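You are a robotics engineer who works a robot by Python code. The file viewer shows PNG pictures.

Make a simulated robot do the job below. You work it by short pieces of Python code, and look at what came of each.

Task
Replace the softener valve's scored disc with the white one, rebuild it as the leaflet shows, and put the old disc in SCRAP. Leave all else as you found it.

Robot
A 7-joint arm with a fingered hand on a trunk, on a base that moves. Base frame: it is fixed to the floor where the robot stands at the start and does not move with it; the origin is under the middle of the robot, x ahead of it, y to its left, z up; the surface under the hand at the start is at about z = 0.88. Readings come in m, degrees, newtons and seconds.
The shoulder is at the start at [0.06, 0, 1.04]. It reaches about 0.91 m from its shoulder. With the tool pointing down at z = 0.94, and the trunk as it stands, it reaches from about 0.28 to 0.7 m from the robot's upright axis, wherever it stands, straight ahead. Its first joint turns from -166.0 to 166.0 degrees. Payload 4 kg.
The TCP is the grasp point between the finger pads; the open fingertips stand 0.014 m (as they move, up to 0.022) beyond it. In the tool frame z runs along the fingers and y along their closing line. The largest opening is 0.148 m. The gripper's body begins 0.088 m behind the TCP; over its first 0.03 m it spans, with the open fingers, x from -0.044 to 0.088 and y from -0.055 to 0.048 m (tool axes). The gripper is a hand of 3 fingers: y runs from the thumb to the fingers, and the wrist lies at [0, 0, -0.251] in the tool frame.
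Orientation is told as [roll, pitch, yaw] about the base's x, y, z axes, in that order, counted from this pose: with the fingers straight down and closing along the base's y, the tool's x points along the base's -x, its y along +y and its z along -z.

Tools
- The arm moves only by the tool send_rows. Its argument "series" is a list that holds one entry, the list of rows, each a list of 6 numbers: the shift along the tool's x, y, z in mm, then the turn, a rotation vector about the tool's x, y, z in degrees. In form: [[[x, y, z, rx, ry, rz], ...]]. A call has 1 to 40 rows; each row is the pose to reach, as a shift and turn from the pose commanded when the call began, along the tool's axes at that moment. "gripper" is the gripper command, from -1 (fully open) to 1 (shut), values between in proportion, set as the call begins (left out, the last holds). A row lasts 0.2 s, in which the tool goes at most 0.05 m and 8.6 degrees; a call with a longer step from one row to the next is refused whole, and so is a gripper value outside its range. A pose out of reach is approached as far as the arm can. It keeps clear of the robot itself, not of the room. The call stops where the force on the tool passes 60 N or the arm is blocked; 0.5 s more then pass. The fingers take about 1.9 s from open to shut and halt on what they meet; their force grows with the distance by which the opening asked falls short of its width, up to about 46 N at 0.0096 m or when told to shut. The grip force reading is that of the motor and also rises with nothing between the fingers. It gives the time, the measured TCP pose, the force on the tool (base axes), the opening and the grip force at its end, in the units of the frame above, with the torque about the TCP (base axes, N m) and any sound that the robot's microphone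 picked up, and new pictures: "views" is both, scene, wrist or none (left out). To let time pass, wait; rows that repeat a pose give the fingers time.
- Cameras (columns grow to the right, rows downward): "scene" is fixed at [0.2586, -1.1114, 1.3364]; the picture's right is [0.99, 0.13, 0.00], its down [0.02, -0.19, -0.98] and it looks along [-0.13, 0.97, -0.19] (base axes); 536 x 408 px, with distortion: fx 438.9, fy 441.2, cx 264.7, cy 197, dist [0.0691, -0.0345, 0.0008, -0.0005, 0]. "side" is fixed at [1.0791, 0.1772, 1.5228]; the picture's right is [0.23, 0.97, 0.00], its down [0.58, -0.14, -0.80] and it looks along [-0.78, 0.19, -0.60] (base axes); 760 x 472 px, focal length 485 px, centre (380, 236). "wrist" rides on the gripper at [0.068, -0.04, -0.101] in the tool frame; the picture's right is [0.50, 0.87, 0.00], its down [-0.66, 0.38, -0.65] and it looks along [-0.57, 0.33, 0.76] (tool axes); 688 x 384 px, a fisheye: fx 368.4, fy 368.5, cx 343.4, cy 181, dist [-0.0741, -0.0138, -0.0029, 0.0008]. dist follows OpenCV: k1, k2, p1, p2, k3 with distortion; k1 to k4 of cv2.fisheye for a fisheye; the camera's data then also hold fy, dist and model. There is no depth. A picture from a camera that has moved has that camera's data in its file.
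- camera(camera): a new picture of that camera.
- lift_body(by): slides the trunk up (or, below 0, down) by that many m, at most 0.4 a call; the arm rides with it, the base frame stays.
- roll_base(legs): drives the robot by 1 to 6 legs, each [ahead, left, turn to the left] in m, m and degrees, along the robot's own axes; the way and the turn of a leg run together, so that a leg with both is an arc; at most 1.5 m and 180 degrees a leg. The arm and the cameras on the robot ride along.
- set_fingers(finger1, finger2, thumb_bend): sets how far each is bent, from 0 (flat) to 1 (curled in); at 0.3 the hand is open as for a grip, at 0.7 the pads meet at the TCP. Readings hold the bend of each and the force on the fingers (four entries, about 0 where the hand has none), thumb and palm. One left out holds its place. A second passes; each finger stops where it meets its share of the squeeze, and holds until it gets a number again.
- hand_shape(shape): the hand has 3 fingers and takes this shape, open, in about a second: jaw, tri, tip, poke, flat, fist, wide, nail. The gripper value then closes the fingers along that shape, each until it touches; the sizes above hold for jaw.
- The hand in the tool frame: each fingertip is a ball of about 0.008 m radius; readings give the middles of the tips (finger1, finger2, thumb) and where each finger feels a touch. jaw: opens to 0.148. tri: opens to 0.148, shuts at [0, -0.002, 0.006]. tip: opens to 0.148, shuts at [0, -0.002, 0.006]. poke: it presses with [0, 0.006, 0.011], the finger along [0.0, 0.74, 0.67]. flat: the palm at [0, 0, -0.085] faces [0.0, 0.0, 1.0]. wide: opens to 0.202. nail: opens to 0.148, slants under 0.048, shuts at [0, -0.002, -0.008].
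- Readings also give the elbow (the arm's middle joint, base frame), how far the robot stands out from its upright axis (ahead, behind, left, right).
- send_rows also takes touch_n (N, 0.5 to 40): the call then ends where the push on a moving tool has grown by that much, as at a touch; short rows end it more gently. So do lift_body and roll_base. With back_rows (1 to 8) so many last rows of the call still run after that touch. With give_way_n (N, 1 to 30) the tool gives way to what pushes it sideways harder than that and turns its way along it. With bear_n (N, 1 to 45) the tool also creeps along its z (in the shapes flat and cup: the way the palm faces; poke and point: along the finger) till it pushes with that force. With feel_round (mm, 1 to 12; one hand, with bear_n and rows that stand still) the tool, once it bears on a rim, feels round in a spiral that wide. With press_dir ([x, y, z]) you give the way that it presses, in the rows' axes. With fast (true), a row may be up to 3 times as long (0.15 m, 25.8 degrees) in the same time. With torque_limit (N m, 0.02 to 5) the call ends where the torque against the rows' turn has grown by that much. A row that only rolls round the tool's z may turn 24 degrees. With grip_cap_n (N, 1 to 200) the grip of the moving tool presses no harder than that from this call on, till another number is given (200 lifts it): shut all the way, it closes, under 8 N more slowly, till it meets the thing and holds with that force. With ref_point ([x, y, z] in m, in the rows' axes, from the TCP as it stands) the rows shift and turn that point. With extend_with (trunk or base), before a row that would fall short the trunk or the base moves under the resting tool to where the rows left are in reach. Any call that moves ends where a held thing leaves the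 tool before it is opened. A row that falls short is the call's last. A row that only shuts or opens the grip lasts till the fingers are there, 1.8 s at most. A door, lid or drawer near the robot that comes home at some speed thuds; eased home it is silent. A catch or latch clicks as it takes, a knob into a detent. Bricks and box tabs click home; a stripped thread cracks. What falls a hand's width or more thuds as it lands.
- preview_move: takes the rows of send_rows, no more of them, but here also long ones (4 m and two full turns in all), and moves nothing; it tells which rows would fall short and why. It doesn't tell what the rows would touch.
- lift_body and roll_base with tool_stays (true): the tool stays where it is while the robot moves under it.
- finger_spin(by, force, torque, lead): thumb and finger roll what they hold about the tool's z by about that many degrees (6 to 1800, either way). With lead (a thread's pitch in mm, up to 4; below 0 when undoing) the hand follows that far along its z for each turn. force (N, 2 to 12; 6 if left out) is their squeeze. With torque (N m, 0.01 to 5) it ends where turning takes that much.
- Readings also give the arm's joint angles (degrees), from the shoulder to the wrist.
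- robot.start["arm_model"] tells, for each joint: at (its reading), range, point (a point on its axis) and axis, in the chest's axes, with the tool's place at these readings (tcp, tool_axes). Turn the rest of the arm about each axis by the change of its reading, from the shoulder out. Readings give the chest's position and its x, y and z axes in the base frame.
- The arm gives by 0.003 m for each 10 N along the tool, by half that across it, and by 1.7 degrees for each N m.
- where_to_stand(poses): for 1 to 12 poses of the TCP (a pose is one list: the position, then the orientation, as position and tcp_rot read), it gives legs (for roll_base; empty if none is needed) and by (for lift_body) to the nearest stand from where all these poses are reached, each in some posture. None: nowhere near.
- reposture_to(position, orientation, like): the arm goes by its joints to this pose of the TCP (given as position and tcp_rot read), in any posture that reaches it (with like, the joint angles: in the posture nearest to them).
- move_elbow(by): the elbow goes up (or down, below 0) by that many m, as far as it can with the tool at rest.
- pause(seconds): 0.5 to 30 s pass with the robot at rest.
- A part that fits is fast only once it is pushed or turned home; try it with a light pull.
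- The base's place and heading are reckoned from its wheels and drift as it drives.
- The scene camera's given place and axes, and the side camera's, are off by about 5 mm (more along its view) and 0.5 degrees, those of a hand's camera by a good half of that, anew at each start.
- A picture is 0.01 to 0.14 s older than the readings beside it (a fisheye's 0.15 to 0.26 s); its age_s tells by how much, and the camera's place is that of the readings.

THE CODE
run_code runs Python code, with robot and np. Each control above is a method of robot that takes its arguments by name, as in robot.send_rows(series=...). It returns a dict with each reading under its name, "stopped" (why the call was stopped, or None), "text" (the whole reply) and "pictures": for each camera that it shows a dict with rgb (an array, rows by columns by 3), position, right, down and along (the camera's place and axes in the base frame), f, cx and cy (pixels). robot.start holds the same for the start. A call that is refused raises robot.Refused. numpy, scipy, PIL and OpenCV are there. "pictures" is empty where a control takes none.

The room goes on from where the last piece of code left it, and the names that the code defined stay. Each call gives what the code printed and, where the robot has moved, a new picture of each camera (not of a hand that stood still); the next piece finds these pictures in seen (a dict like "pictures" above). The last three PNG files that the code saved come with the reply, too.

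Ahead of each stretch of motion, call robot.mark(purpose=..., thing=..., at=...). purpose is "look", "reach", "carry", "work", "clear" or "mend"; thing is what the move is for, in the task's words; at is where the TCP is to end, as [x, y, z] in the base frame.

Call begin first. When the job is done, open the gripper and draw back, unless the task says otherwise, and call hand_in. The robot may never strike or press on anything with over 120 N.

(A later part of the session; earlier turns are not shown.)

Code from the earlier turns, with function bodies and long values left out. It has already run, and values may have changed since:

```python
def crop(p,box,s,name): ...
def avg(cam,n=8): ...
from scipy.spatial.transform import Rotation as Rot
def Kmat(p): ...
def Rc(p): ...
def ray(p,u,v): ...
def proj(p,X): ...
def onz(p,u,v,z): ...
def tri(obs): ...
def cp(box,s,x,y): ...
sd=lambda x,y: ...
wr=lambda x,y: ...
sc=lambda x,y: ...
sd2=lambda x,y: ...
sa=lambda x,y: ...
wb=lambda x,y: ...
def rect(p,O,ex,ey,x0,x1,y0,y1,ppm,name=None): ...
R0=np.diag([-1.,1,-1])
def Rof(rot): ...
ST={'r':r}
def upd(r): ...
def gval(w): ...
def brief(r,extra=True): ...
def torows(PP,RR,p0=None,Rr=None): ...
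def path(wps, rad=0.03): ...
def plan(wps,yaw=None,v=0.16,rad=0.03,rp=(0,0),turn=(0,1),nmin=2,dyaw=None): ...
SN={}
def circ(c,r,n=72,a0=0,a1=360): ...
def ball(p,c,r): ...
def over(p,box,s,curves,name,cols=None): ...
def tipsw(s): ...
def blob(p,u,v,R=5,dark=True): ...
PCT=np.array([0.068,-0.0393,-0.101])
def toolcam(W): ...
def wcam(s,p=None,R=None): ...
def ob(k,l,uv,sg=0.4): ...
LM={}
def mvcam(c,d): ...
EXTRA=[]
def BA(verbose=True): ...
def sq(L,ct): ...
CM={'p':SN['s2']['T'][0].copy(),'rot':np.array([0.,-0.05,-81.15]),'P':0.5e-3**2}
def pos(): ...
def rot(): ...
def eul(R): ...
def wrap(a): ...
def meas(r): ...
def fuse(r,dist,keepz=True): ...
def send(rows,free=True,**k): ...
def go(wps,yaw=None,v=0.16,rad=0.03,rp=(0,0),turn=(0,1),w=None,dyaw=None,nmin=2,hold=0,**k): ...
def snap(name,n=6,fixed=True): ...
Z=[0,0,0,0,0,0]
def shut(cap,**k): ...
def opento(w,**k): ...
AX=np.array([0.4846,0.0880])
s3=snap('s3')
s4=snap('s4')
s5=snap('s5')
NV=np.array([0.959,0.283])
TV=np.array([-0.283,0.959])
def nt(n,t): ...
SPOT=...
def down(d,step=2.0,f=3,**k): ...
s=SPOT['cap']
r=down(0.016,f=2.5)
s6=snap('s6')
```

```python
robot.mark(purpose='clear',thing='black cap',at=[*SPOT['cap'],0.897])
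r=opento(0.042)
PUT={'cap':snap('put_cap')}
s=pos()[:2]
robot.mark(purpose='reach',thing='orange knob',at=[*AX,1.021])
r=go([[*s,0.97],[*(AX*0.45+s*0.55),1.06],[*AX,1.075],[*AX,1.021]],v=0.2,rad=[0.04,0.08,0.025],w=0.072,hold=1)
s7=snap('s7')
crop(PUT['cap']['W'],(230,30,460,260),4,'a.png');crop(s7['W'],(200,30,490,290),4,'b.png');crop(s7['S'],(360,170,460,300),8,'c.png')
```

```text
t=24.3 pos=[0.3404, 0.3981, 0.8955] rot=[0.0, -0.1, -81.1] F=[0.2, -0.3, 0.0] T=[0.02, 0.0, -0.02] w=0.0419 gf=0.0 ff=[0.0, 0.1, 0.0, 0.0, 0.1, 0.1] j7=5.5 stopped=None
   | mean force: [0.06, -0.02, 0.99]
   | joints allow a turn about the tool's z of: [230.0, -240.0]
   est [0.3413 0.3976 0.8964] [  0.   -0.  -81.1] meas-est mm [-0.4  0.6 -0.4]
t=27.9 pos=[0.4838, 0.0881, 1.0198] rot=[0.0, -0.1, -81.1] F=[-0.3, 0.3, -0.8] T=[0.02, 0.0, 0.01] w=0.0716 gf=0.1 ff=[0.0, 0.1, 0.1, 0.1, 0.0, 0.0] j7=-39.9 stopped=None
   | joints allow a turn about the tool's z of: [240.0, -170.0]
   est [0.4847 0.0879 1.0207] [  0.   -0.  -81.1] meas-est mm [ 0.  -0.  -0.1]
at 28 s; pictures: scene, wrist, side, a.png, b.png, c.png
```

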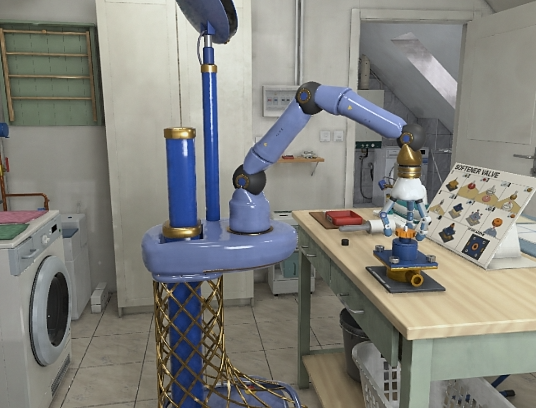

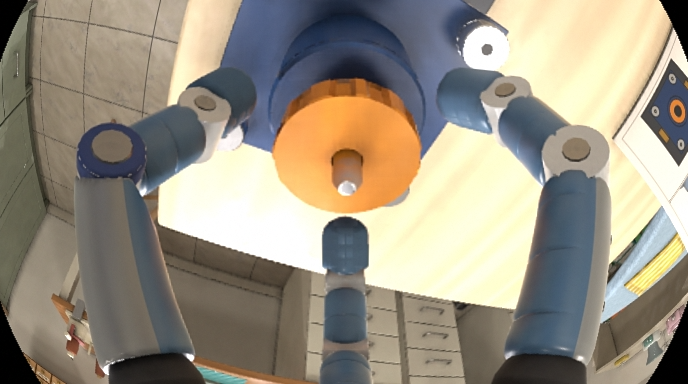

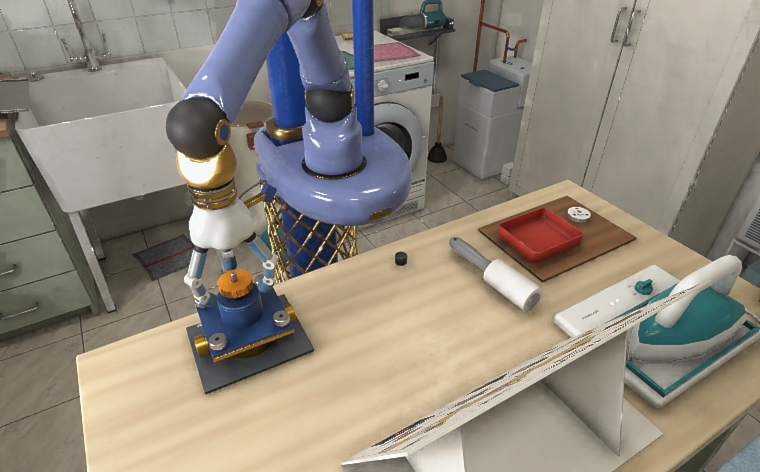

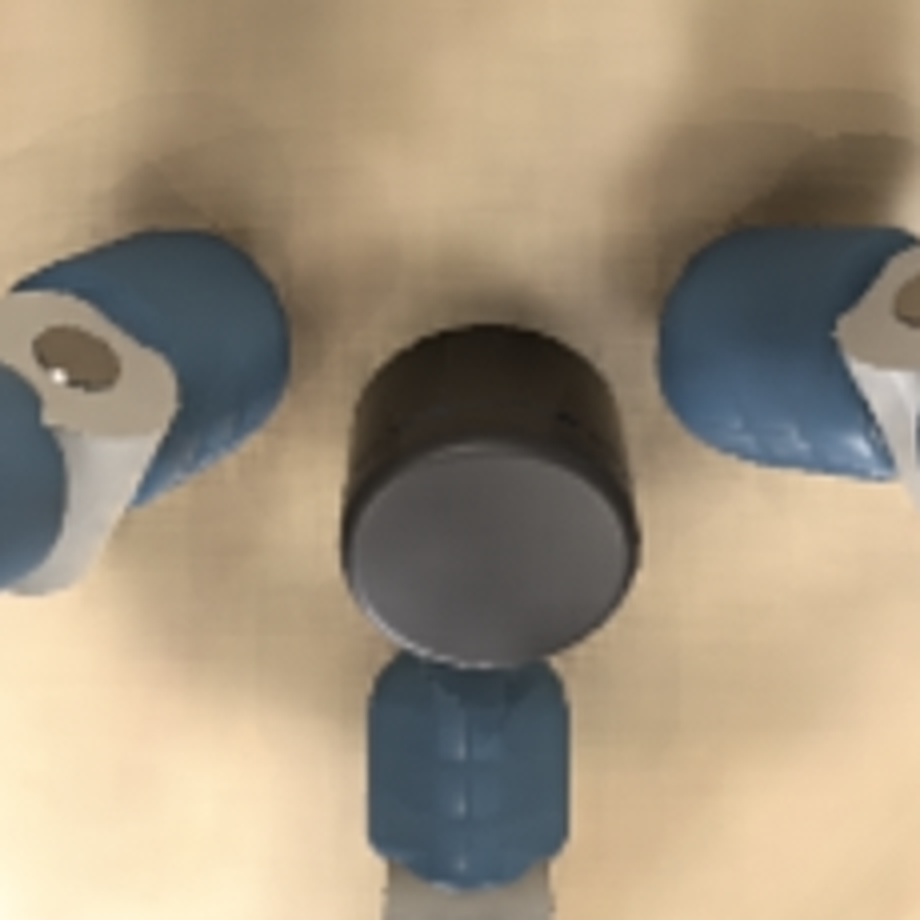

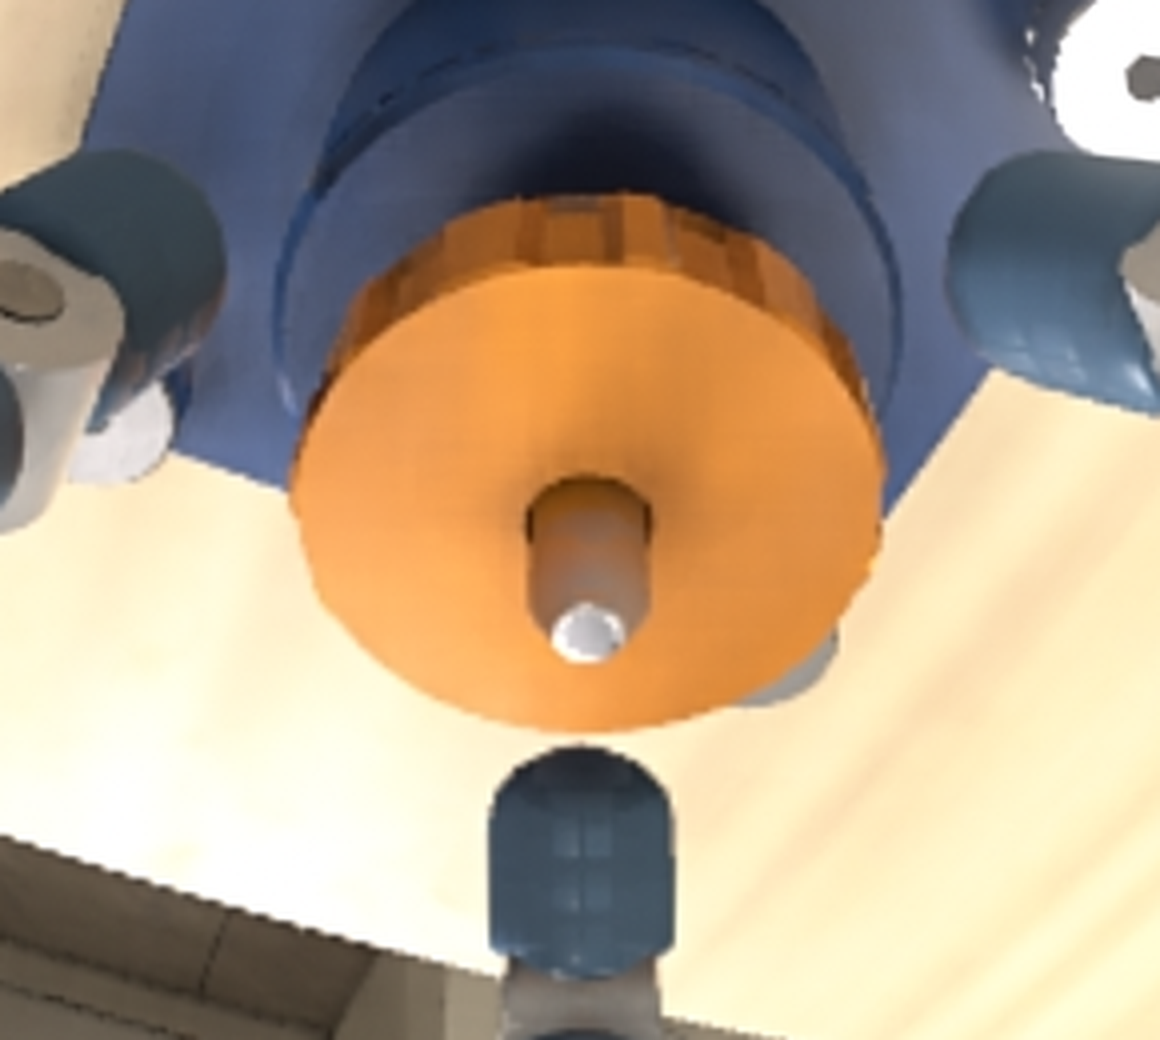

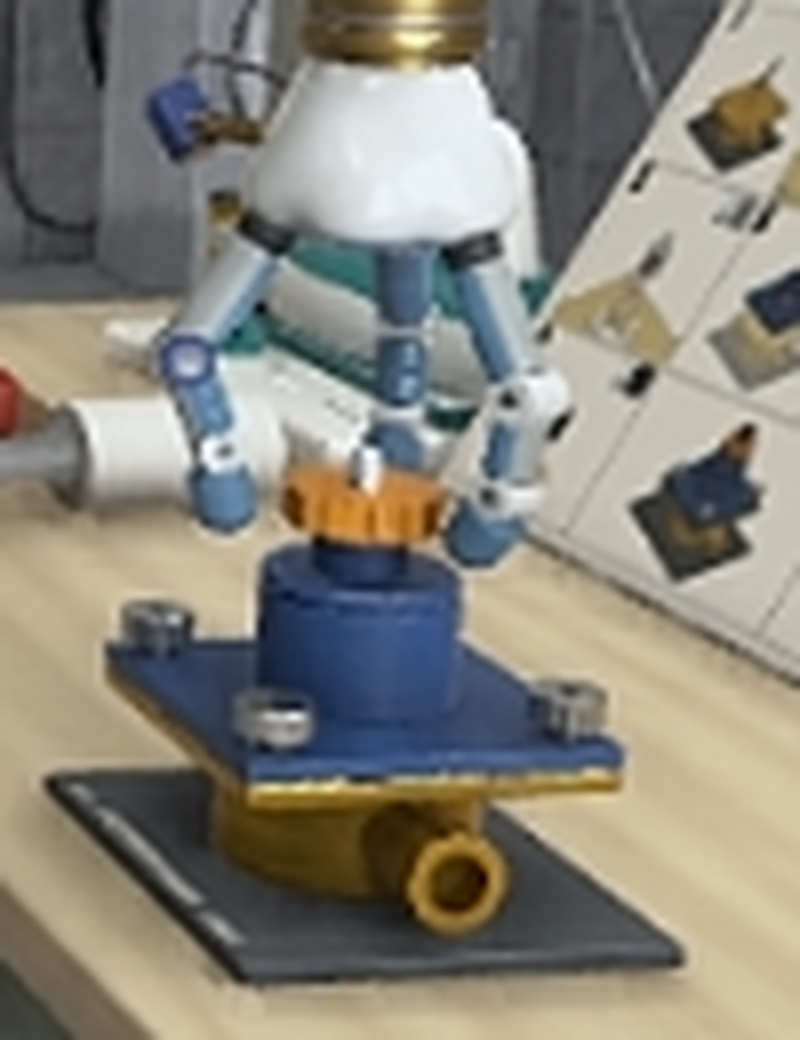

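```python
r=send([[0,0,-2.3,0,0,0],[0,0,-2.3,0,0,0]],gripper=1.0,grip_cap_n=15,free=False)
if r['grasp_force']<10: r=shut(15)
s8=snap('s8')
robot.mark(purpose='work',thing='orange knob',at=[*AX,1.060])
r=send([[0,0,-z,0,0,0] for z in (1.5,3,5,8,12,17,22,27,32,37)],touch_n=12)
s9=snap('s9')
crop(s8['W'],(200,30,490,290),4,'a.png');crop(s9['W'],(200,30,490,290),4,'b.png');crop(s9['S'],(360,170,460,300),8,'c.png')
```

```text
t=28.8 pos=[0.4843, 0.0883, 1.0218] rot=[0.0, -0.1, -81.1] F=[1.2, 0.0, 0.3] T=[-0.03, 0.01, 0.02] w=0.0537 gf=0.1 ff=[0.0, 0.0, 0.0, 0.0, 0.0, 0.0] j7=-39.9 stopped=None
   | joints allow a turn about the tool's z of: [240.0, -170.0]
   est [0.4847 0.0879 1.023 ] [  0.   -0.  -81.1] meas-est mm [ 0.   0.6 -0.6]
t=29.6 pos=[0.4839, 0.0882, 1.0216] rot=[0.0, -0.1, -81.1] F=[-1.1, 0.5, 0.1] T=[-0.01, 0.02, -0.02] w=0.0457 gf=14.8 ff=[12.1, 12.0, 0.0, 0.0, 13.4, 0.0] j7=-39.9 stopped=None
   | mean force: [-0.23, 0.12, 0.17]
   | touch: [[0.0221, 0.0142, 0.0053], [-0.0225, 0.0129, 0.0052], [0.0003, -0.0238, 0.0054]]
   | joints allow a turn about the tool's z of: [240.0, -170.0]
   est [0.4847 0.0879 1.023 ] [  0.   -0.  -81.1] meas-est mm [-0.3  0.5 -0.8]
t=32.0 pos=[0.4825, 0.088, 1.0596] rot=[0.0, -0.1, -81.1] F=[-0.8, -0.3, -0.2] T=[0.0, 0.01, -0.04] w=0.0457 gf=15.7 ff=[13.7, 13.4, 0.0, 0.1, 13.3, 0.0] j7=-39.4 stopped=None
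   | touch: [[0.0227, 0.0137, 0.0049], [-0.0217, 0.0147, 0.0052], [-0.0006, -0.0228, 0.0056]]
   | joints allow a turn about the tool's z of: [240.0, -170.0]
   est [0.4843 0.0881 1.0603] [  0.   -0.1 -81.1] meas-est mm [-0.5  0.2  0.3]
at 32 s; pictures: scene, wrist, side, a.png, b.png, c.png
```

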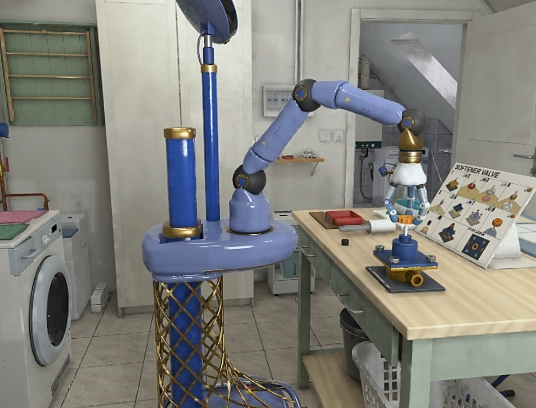

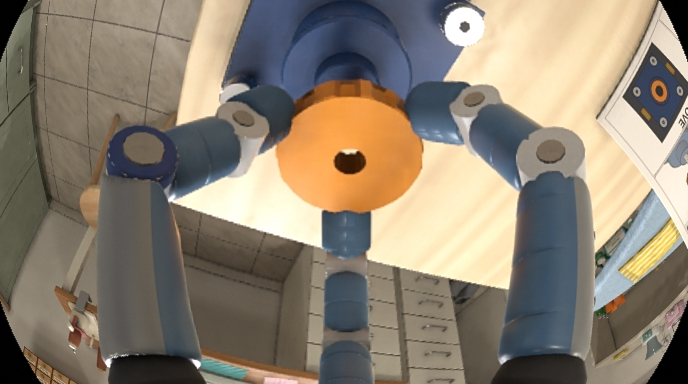

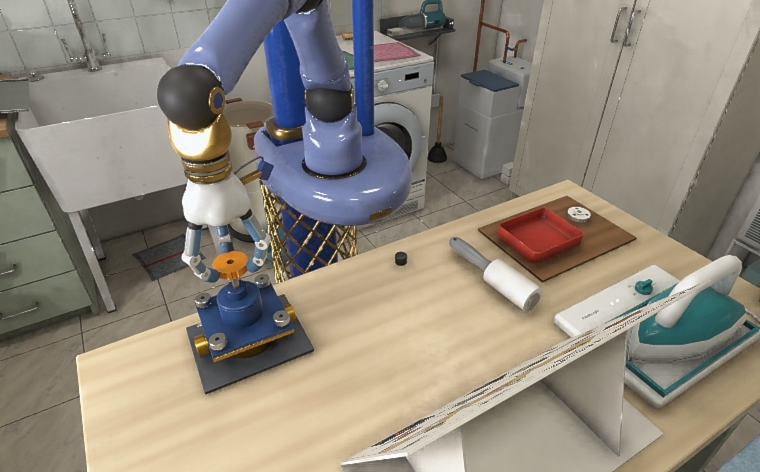

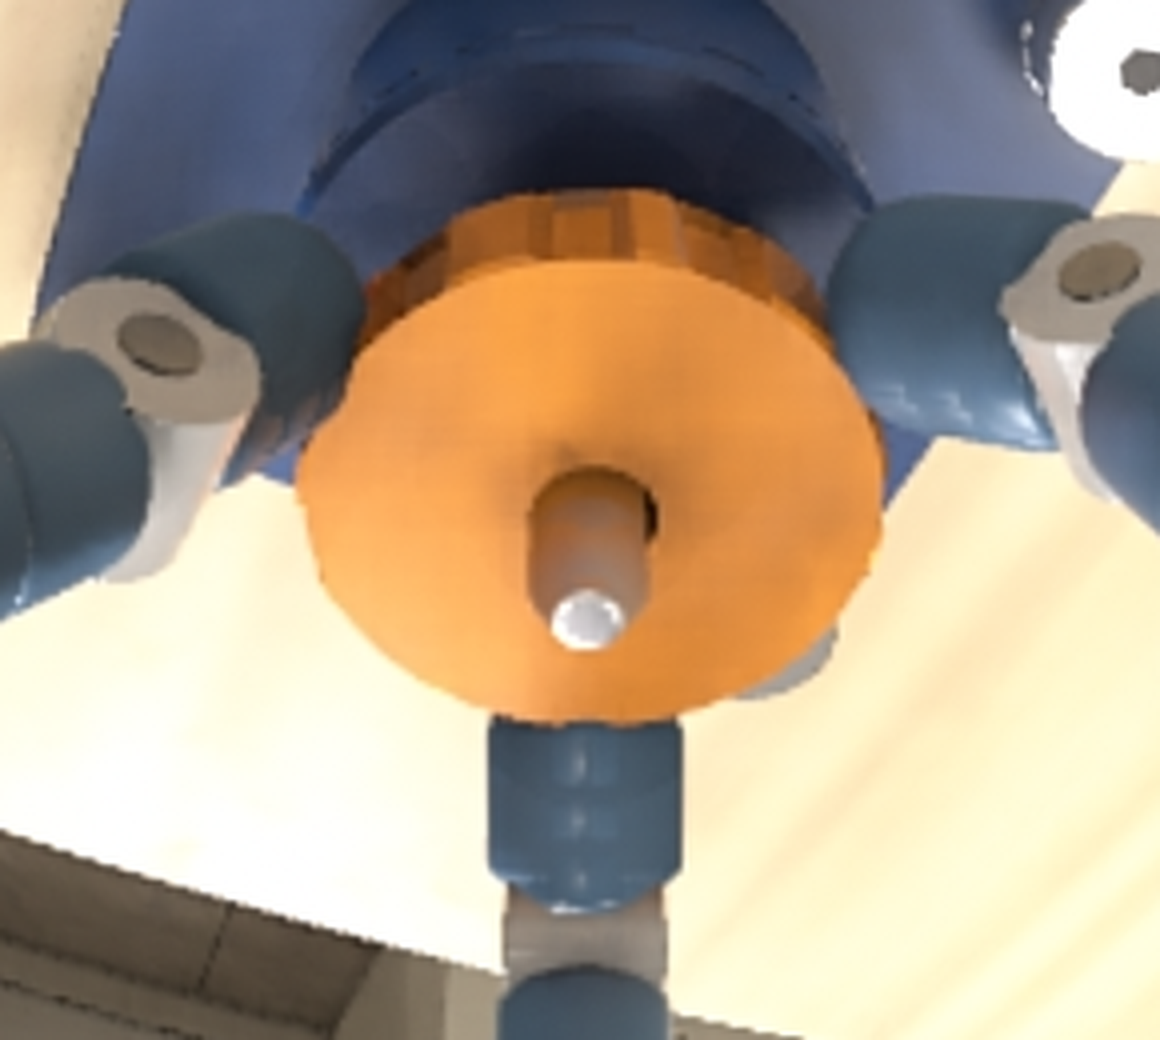

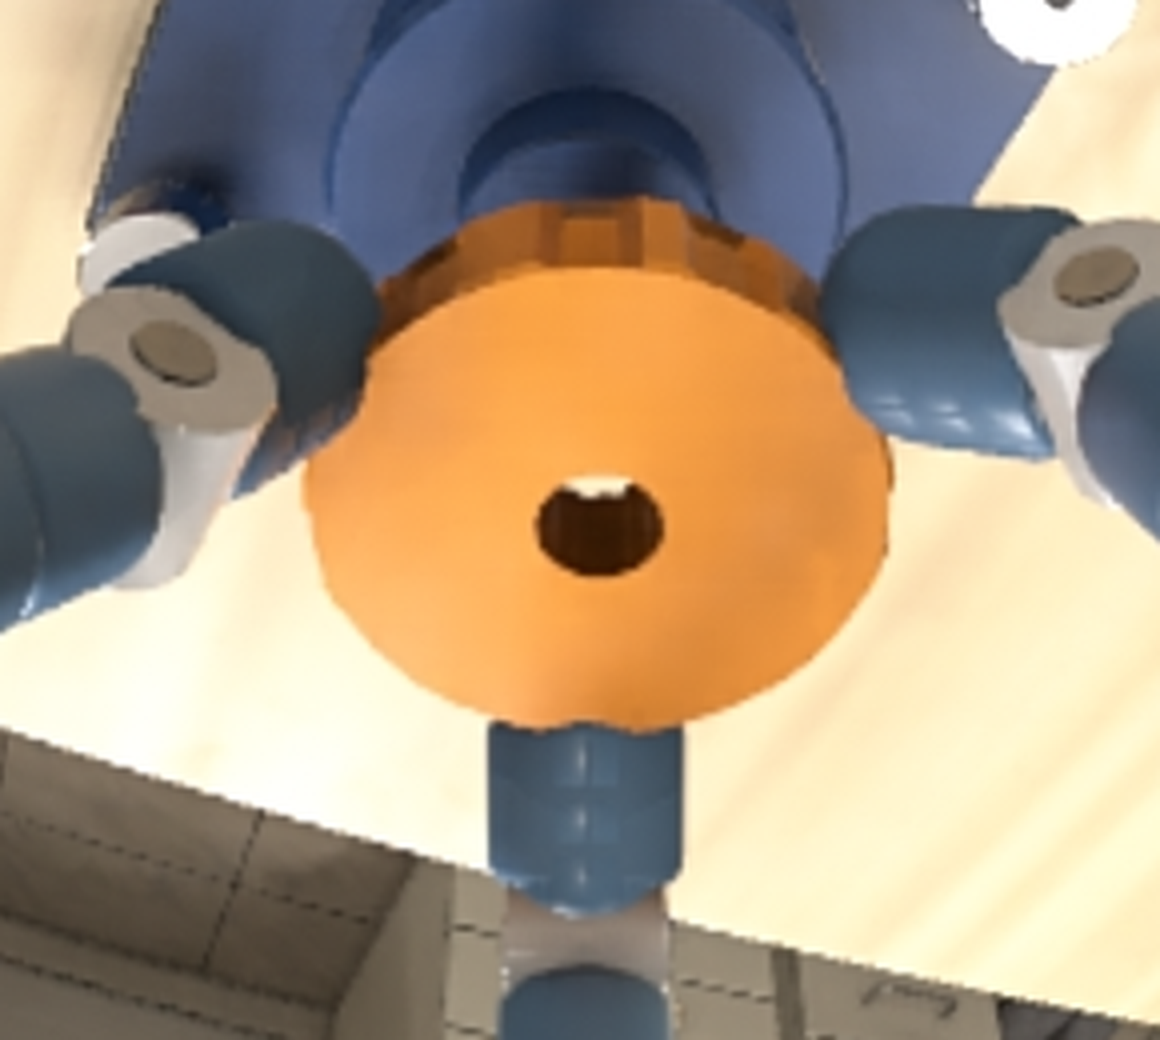

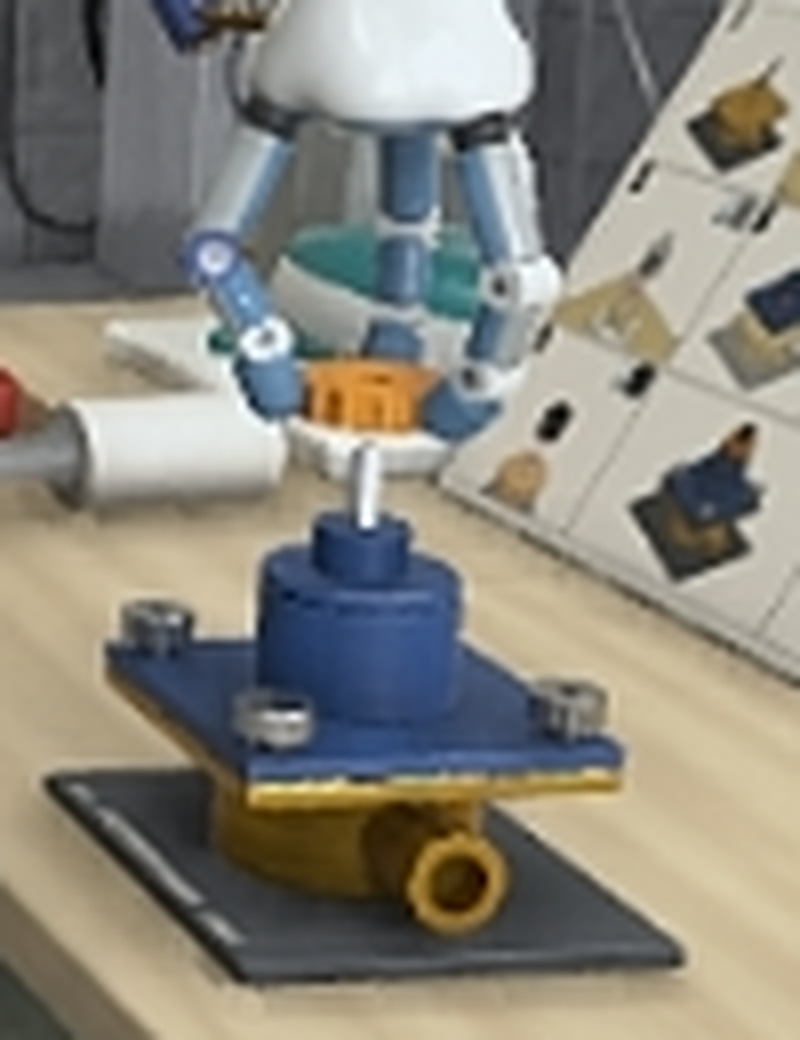

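```python
s=SPOT['knob']
robot.mark(purpose='carry',thing='orange knob',at=[*s,0.895])
r=go([[*AX,1.068],[*(AX*0.45+s*0.55),1.05],[*s,0.97],[*s,0.902]],v=0.2,rad=[0.008,0.08,0.04])
r=down(0.012,f=2.5)
```

```text
t=35.3 pos=[0.4266, 0.4296, 0.9015] rot=[-0.1, -0.1, -81.1] F=[0.4, 0.7, -0.6] T=[0.0, -0.01, 0.01] w=0.0456 gf=15.3 ff=[13.8, 14.3, 0.1, 0.0, 12.3, 0.1] j7=4.8 stopped=None
   | touch: [[0.022, 0.0137, 0.0051], [-0.0221, 0.0141, 0.0053], [-0.0005, -0.0231, 0.0052]]
   | joints allow a turn about the tool's z of: [220.0, -230.0]
   est [0.427  0.429  0.9017] [ -0.   -0.  -81.1] meas-est mm [ 0.3  0.4 -0.1]
t=37.0 pos=[0.4258, 0.4284, 0.8952] rot=[0.0, 0.0, -81.1] F=[0.3, -0.7, 0.8] T=[0.05, -0.01, -0.01] w=0.0456 gf=14.6 ff=[16.6, 14.5, 0.1, 0.0, 12.7, 0.0] j7=4.6 stopped=stopped in row 6: the force on the tool changed by as much as was asked; the commanded pose now lies on the row's line, as far along as the tool got
   | touch: [[0.0233, 0.0141, 0.0062], [-0.0221, 0.0136, 0.0051], [-0.0005, -0.0239, 0.0048]]
   | joints allow a turn about the tool's z of: [220.0, -230.0]
   | stopped in row 6: the force on the tool changed by as much as was asked; the commanded pose now lies on the row's line, as far along as the tool got
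   est [0.427  0.429  0.8956] [ -0.   -0.  -81.1] meas-est mm [-0.7 -0.4  0. ]
at 37 s; pictures: scene, wrist, side
```

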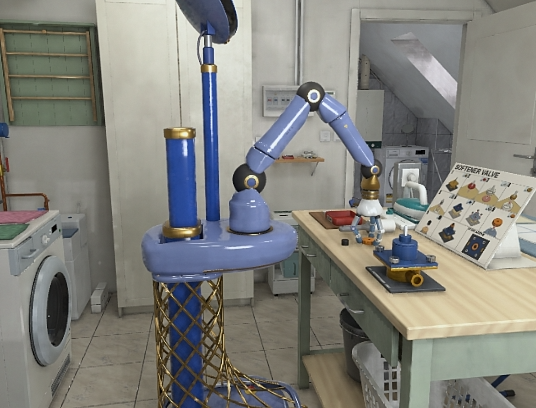

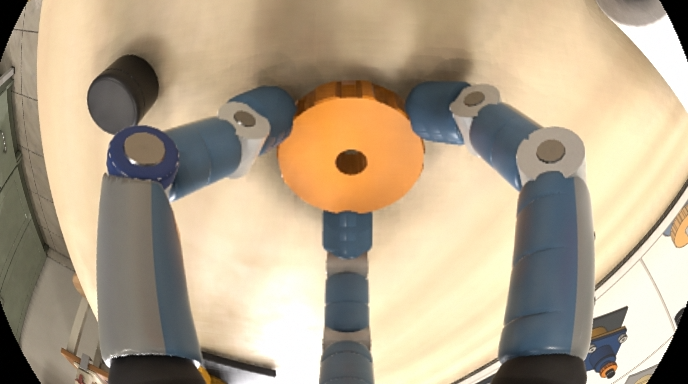

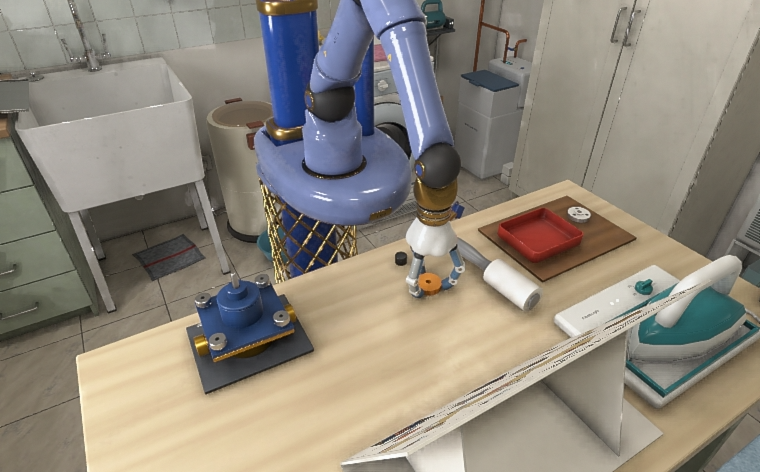

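```python
robot.mark(purpose='clear',thing='orange knob',at=[*SPOT['knob'],0.896])
r=opento(0.066)
PUT['knob']=snap('put_knob')
s=pos()[:2]; q=LM['FL'][:2]
YAW={'FL':-90.5,'FR':-60.5,'NR':-150.5,'NL':-120.5}
robot.mark(purpose='reach',thing='thumb nut',at=[*q,0.966])
r=go([[*s,0.96],[*(q*0.55+s*0.45),1.02],[*q,1.03],[*q,0.992]],yaw=YAW['FL'],v=0.2,rad=[0.04,0.08,0.025],hold=1,w=0.06)
s10=snap('s10')
c=wcam(s10)
over(c,(230,0,490,230),5,[circ(LM['FL'],0.0125),circ(LM['FL']-[0,0,0.011],0.0125),[LM['FL']],circ([*AX,0.950],0.032),circ([*AX,0.993],0.032)],'a.png');
```

```text
t=38.5 pos=[0.4256, 0.4284, 0.8955] rot=[0.1, -0.1, -81.1] F=[-0.6, 1.3, 2.5] T=[0.07, -0.03, 0.04] w=0.0726 gf=0.0 ff=[2.1, 0.0, 0.0, 0.0, 0.0, 0.1] j7=4.6 stopped=None
   | mean force: [-0.25, -0.29, 1.74]
   | touch: [[0.0399, 0.0223, 0.0151], -, -]
   | joints allow a turn about the tool's z of: [220.0, -230.0]
   est [0.427  0.429  0.8956] [ -0.   -0.  -81.1] meas-est mm [-0.8 -0.3  0.3]
t=41.9 pos=[0.5192, 0.1484, 0.9917] rot=[0.1, 0.0, -90.5] F=[0.7, 0.1, 0.9] T=[0.0, 0.02, 0.03] w=0.06 gf=0.0 ff=[0.0, 0.0, 0.0, 0.0, 0.1, 0.1] j7=-22.8 stopped=None
   | joints allow a turn about the tool's z of: [220.0, -190.0]
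   est [0.52   0.1486 0.9917] [  0.   -0.  -90.5] meas-est mm [-0.3 -0.2 -0.1]
at 42 s; pictures: scene, wrist, side, a.png
```

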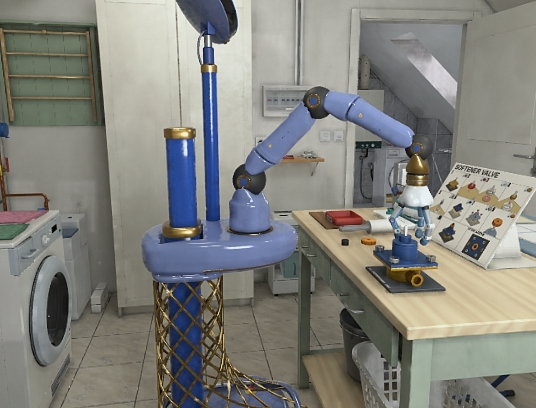

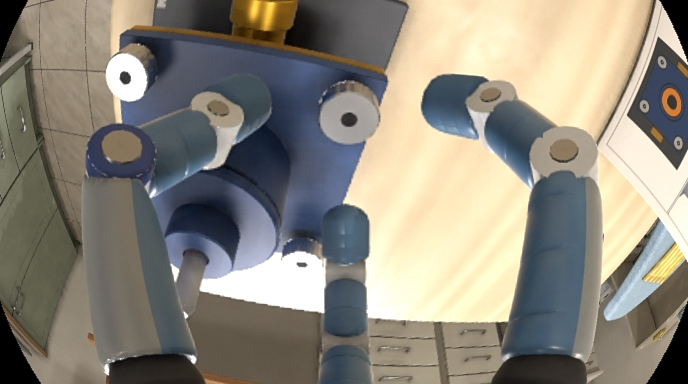

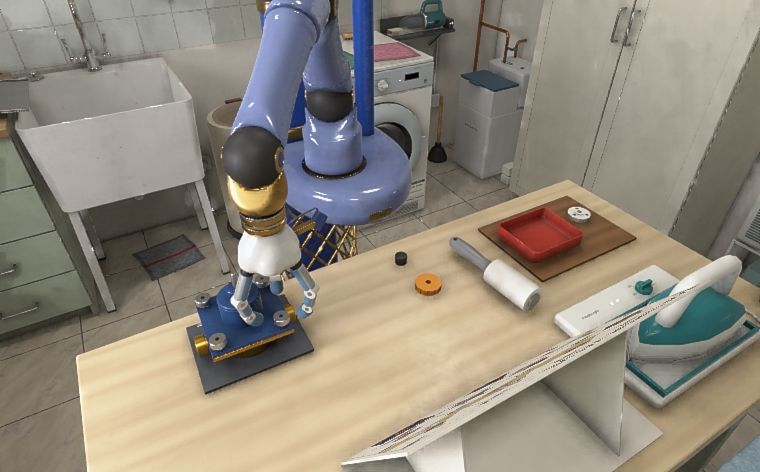

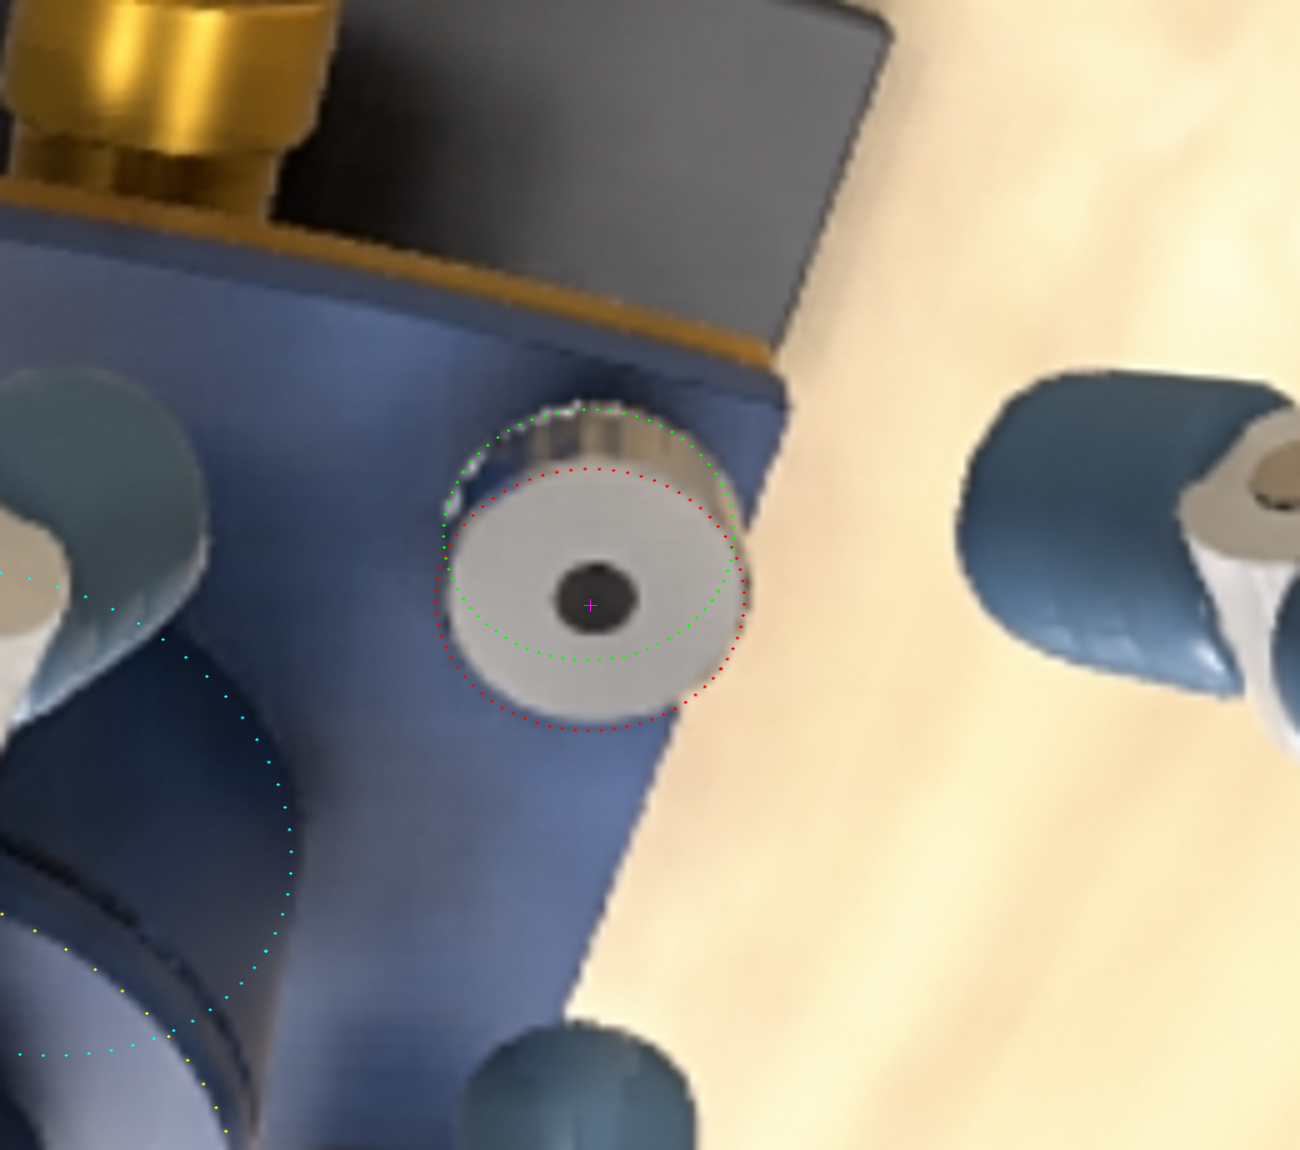

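```python
def addnut(k,l,R=7,guess=None):
    c=wcam(SN[k]); u,v=proj(c,LM[l])[0] if guess is None else guess
    uv=blob(SN[k]['W'],u,v,R); print(k,l,np.round(uv,1),np.round(np.array(uv)-[u,v],1)); ob(k,l,uv,0.3)
addnut('s10','FL',11);addnut('s10','NL',9)
for k in('s4','s5'): addnut(k,'FL',8);addnut(k,'NR',8)
addnut('s7','FL',8);addnut('s9','FL',8)
# stem tip, cover corners
ob('s7','stem',cp((200,30),4,589,633),0.5)
D7=PUT['knob']['D'];S7=PUT['knob']['S']
crop(D7,(180,255,310,375),9,'a.png');crop(S7,(365,210,450,295),12,'b.png');crop(s10['W'],(90,0,420,330),4,'c.png')
```

```text
s10 FL [348.6 119.3] [ 1.1 -1.2]
s10 NL [124.8  77.4] [-0.3 -2.5]
s4 FL [474.4  36.5] [ 1.4 -0.1]
s4 NR [229.7 115.5] [ 1.  -1.4]
s5 FL [463.4  25.5] [2.4 0.8]
s5 NR [238.8  98.3] [ 0.9 -0.4]
s7 FL [486.6  49.1] [0.7 0.2]
s9 FL [464.3  26.4] [1.7 0.6]
at 42 s; pictures: a.png, b.png, c.png
```

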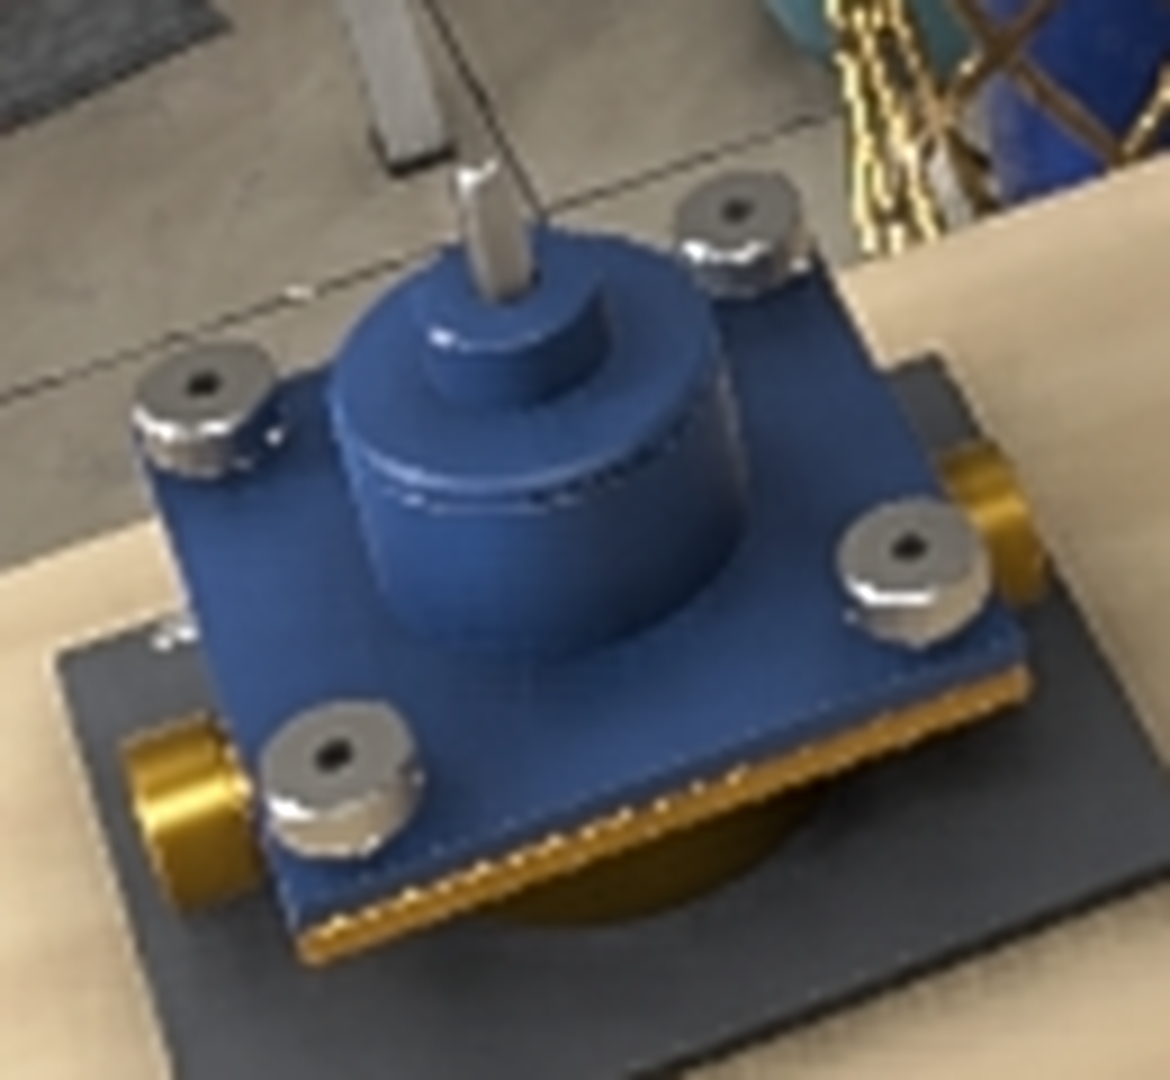

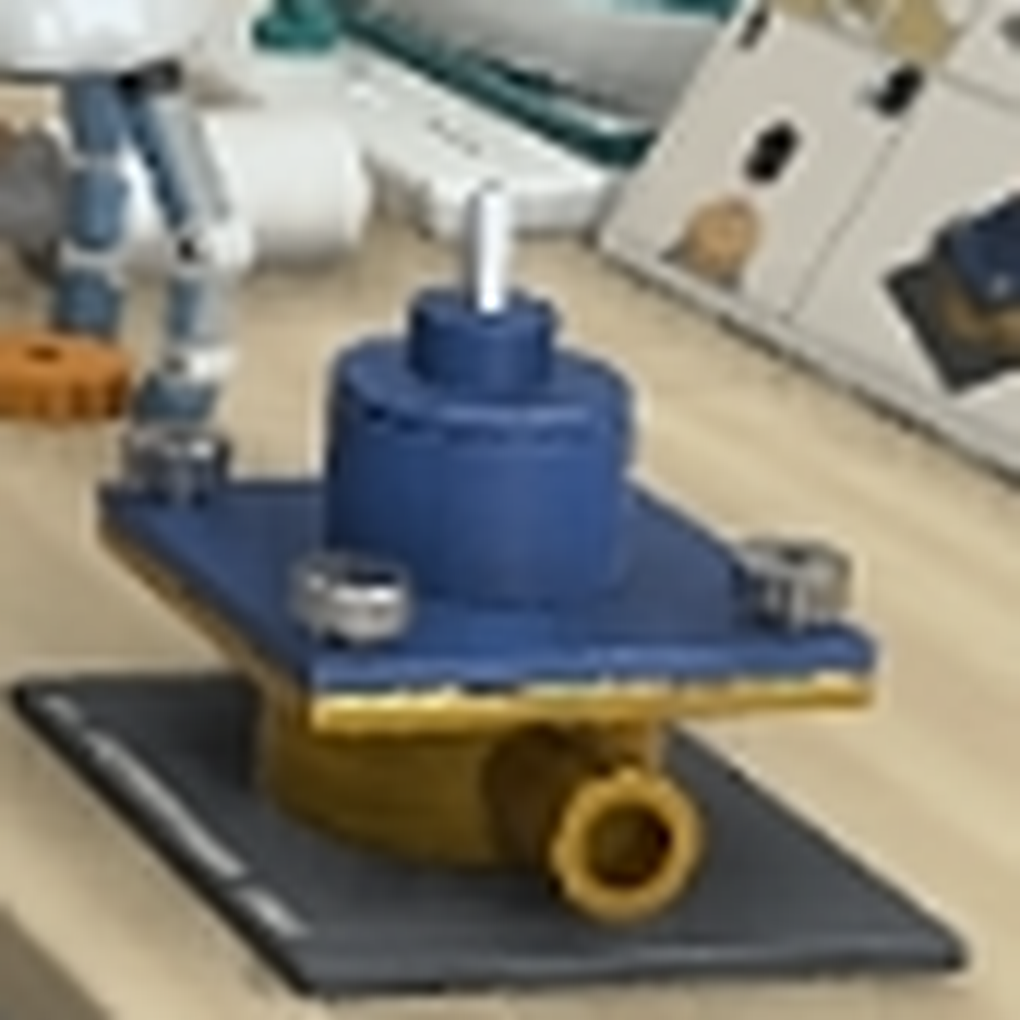

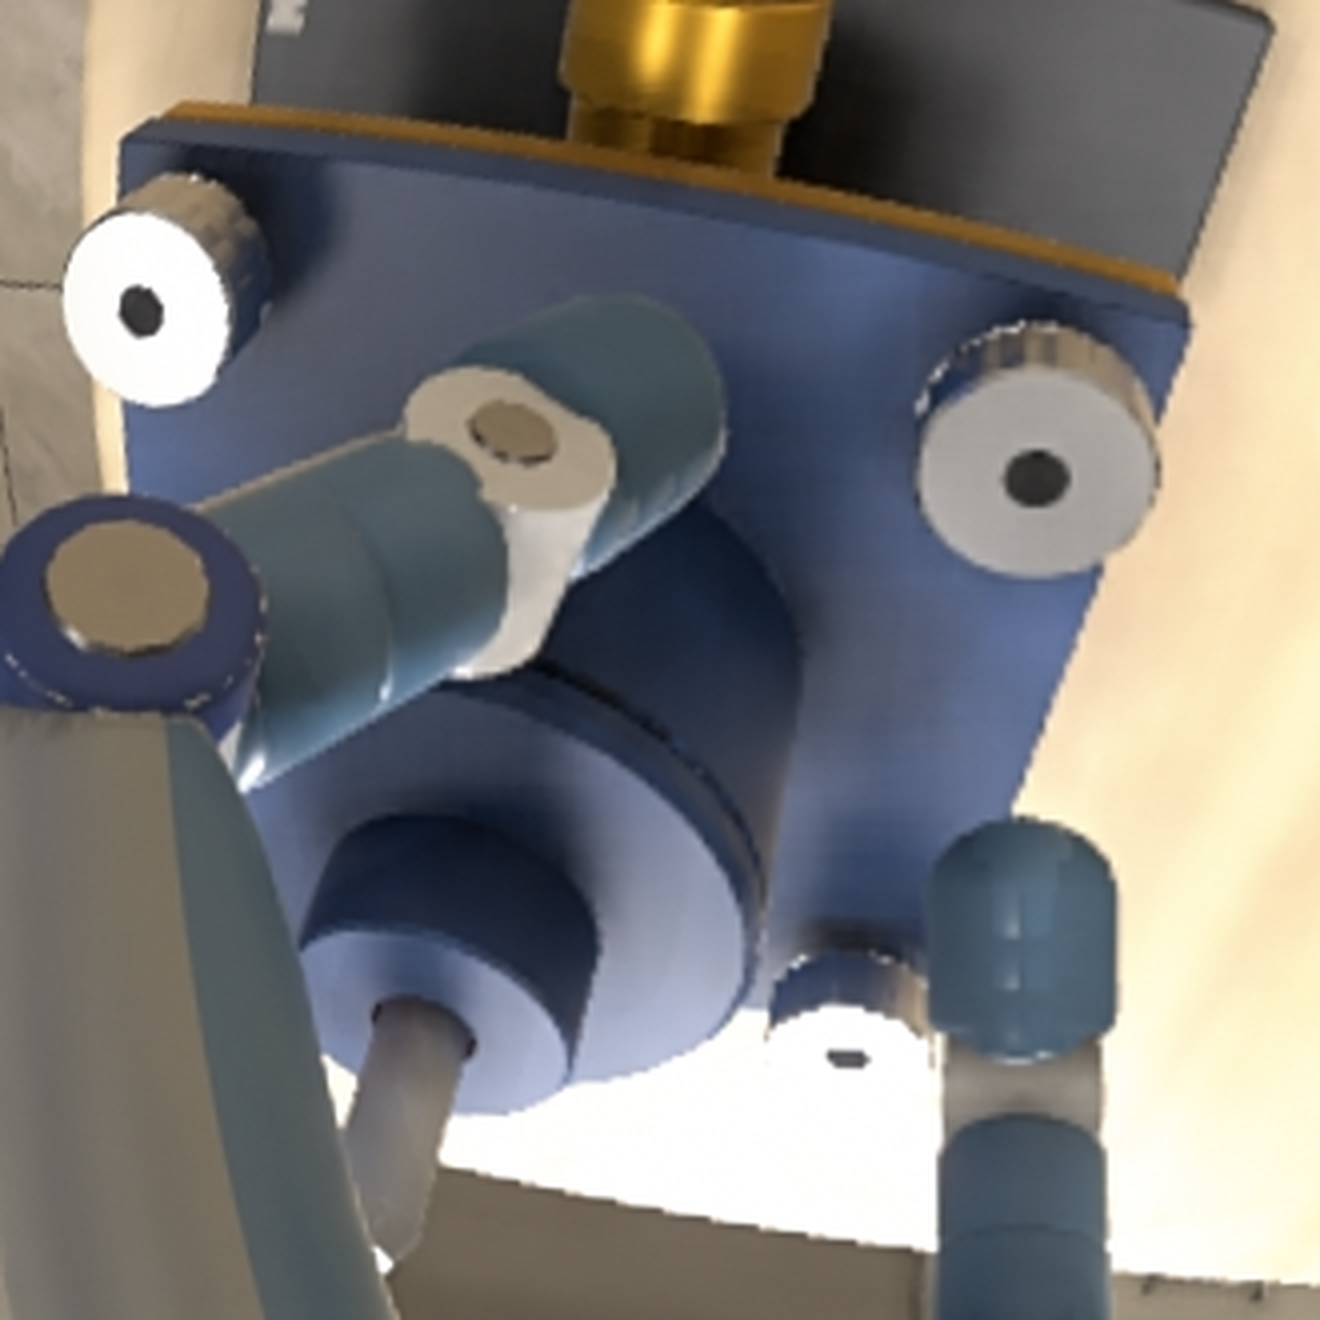

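```python
ob('s10','FR',cp((90,0),4,848,1058),0.5)
ob('s10','cNL',cp((90,0),4,122,140),0.6);ob('s10','cFL',cp((90,0),4,1191,325),0.6);ob('s10','stem',cp((90,0),4,380,1258),1.5)
ob('s10','bFL',cp((90,0),4,1275,28),0.8)
ob('s2','cFL',cp((230,0),5,1237,27),0.7)
ob('D','cFL',cp((180,255),9,1025,645),0.7);ob('D','cFR',cp((180,255),9,293,900),0.7);ob('D','stem',cp((180,255),9,478,172),0.5)
ob('S','cNR',cp((365,210),12,312,660),0.5);ob('S','cFR',cp((365,210),12,875,640),0.5);ob('S','cNL',cp((365,210),12,98,485),0.5);ob('S','stem',cp((365,210),12,490,185),0.5)
LM['cNR']=np.array([0.44,0.012,0.95])
def sq2(L,ct):
    q=[L[k] for k in ('cFR','cFL','cNL','cNR')]; c=np.mean(q,0); rot90=np.array([[0,-1,0],[1,0,0],[0,0,1]])
    return np.r_[np.concatenate([(rot90@(q[i]-c)-(q[(i+1)%4]-c))/0.0003 for i in range(3)]),(c-L['cap'])[:2]/0.0005,(L['stem']-L['cap'])[:2]/0.0003]
EXTRA.append(sq2)
BA()
print(np.linalg.norm(LM['FR']-LM['FL']),np.linalg.norm(LM['cFR']-LM['cFL']))
```

```text
cost 23.146566701874598 241 HE [-1.42 -0.29  0.33] [ 0.05  0.01 -0.13]
s0 [0.3 1.6 0.5] [ 0.05 -0.04 -0.15]
s1 [ 0.2 -0.1  0.1] [0.   0.02 0.  ]
s10 [ 0.6 -0.5 -0.2] [ 0.   -0.02  0.01]
s2 [1.8 0.6 0.4] [0.01 0.01 0.01]
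s4 [-0.  -0.1  0.6] [-0.01 -0.    0.  ]
s5 [-0.3 -0.1 -0.3] [-0.01  0.01  0.01]
s7 [0.4 0.3 0.5] [0.   0.02 0.01]
s9 [-0.2  0.1  0.3] [-0.    0.02 -0.  ]
FL [0.5213 0.1493 0.9654]
FR [0.5462 0.0522 0.9654]
NL [0.424  0.1244 0.9652]
NR [0.449  0.0272 0.9652]
bFL [0.5352 0.193  0.8903]
bFR [0.5795 0.0212 0.8901]
bNL [0.3913 0.1562 0.8888]
bNR [ 0.4361 -0.0168  0.8902]
cFL [0.531  0.1661 0.949 ]
cFR [0.5624 0.0429 0.9491]
cNL [0.4077 0.1345 0.949 ]
cNR [0.4393 0.0113 0.9491]
cap [0.4851 0.0884 1.0407]
stem [0.4852 0.0884 1.0355]
0.10018827825252843 0.12715593078953924
at 42 s; pictures: none, as the robot has not moved
```

```python
def relocate(k):
    p,R=SN[k]['T']; CM['p']=p.copy(); CM['P']=0.0004**2
relocate('s10')
AX=LM['stem'][:2].copy()
q=LM['FL'][:2]
r=go([[*q,0.9665]],v=0.06,w=0.036,hold=1)
s11=snap('s11')
robot.mark(purpose='work',thing='thumb nut',at=[*q,0.9665])
r=upd(robot.finger_spin(by=-24,force=8,lead=-1.0)); print(r['text'])
s12=snap('s12')
crop(s11['W'],(230,30,460,260),4,'a.png');crop(s12['W'],(230,30,460,260),4,'b.png')
```

```text
t=43.1 pos=[0.5213, 0.1499, 0.9656] rot=[0.1, 0.0, -90.5] F=[-0.5, -1.2, 0.5] T=[0.02, 0.01, 0.0] w=0.0359 gf=0.1 ff=[0.1, 0.4, 0.0, 0.0, 0.1, 0.2] j7=-22.8 stopped=None
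   | touch: [-, [-0.0106, 0.0063, 0.0038], -]
   | joints allow a turn about the tool's z of: [220.0, -190.0]
   est [0.5214 0.1495 0.9666] [  0.   -0.  -90.5] meas-est mm [0.3 0.6 0.2]
time: 49.6
position: [0.5195, 0.1498, 0.9654]
tcp_rot: [0.0, 0.0, -66.6]
ft_force: [0.9, 0.3, -0.2]
mean force: [-0.35, -0.04, 0.05]
ft_torque: [0.03, -0.01, 0.04]
grip_width: 0.0358
grasp_force: 0.0
shape: tip
bend: [0.61, 0.61, 0.6]
finger forces: [0.1, 0.1, 0.0, 0.1, 0.0, 0.0]
fingertips: [[0.0226, 0.0125, 0.0042], [-0.0217, 0.0123, 0.0048], [-0.0002, -0.025, 0.0055]]
joint angles: [31.6, 38.5, -3.8, 83.9, 2.9, 57.7, -44.0]
elbow: [0.2444, 0.2501, 1.3562]
trunk travel left (down, up): [-0.553, 0.037]
robot x, y, heading: [-0.0392, 0.3038, 15.8]
stands out: [0.555, 0.306, 0.342, 0.356]
chest position: [-0.04, 0.3015, 1.1177]
chest axes: [[0.963, 0.2696, -0.0001], [-0.2696, 0.963, 0.0], [0.0001, 0.0, 1.0]]
fingers rolled: -24.0
strokes: 1
at 50 s; pictures: scene, wrist, side, a.png, b.png
```

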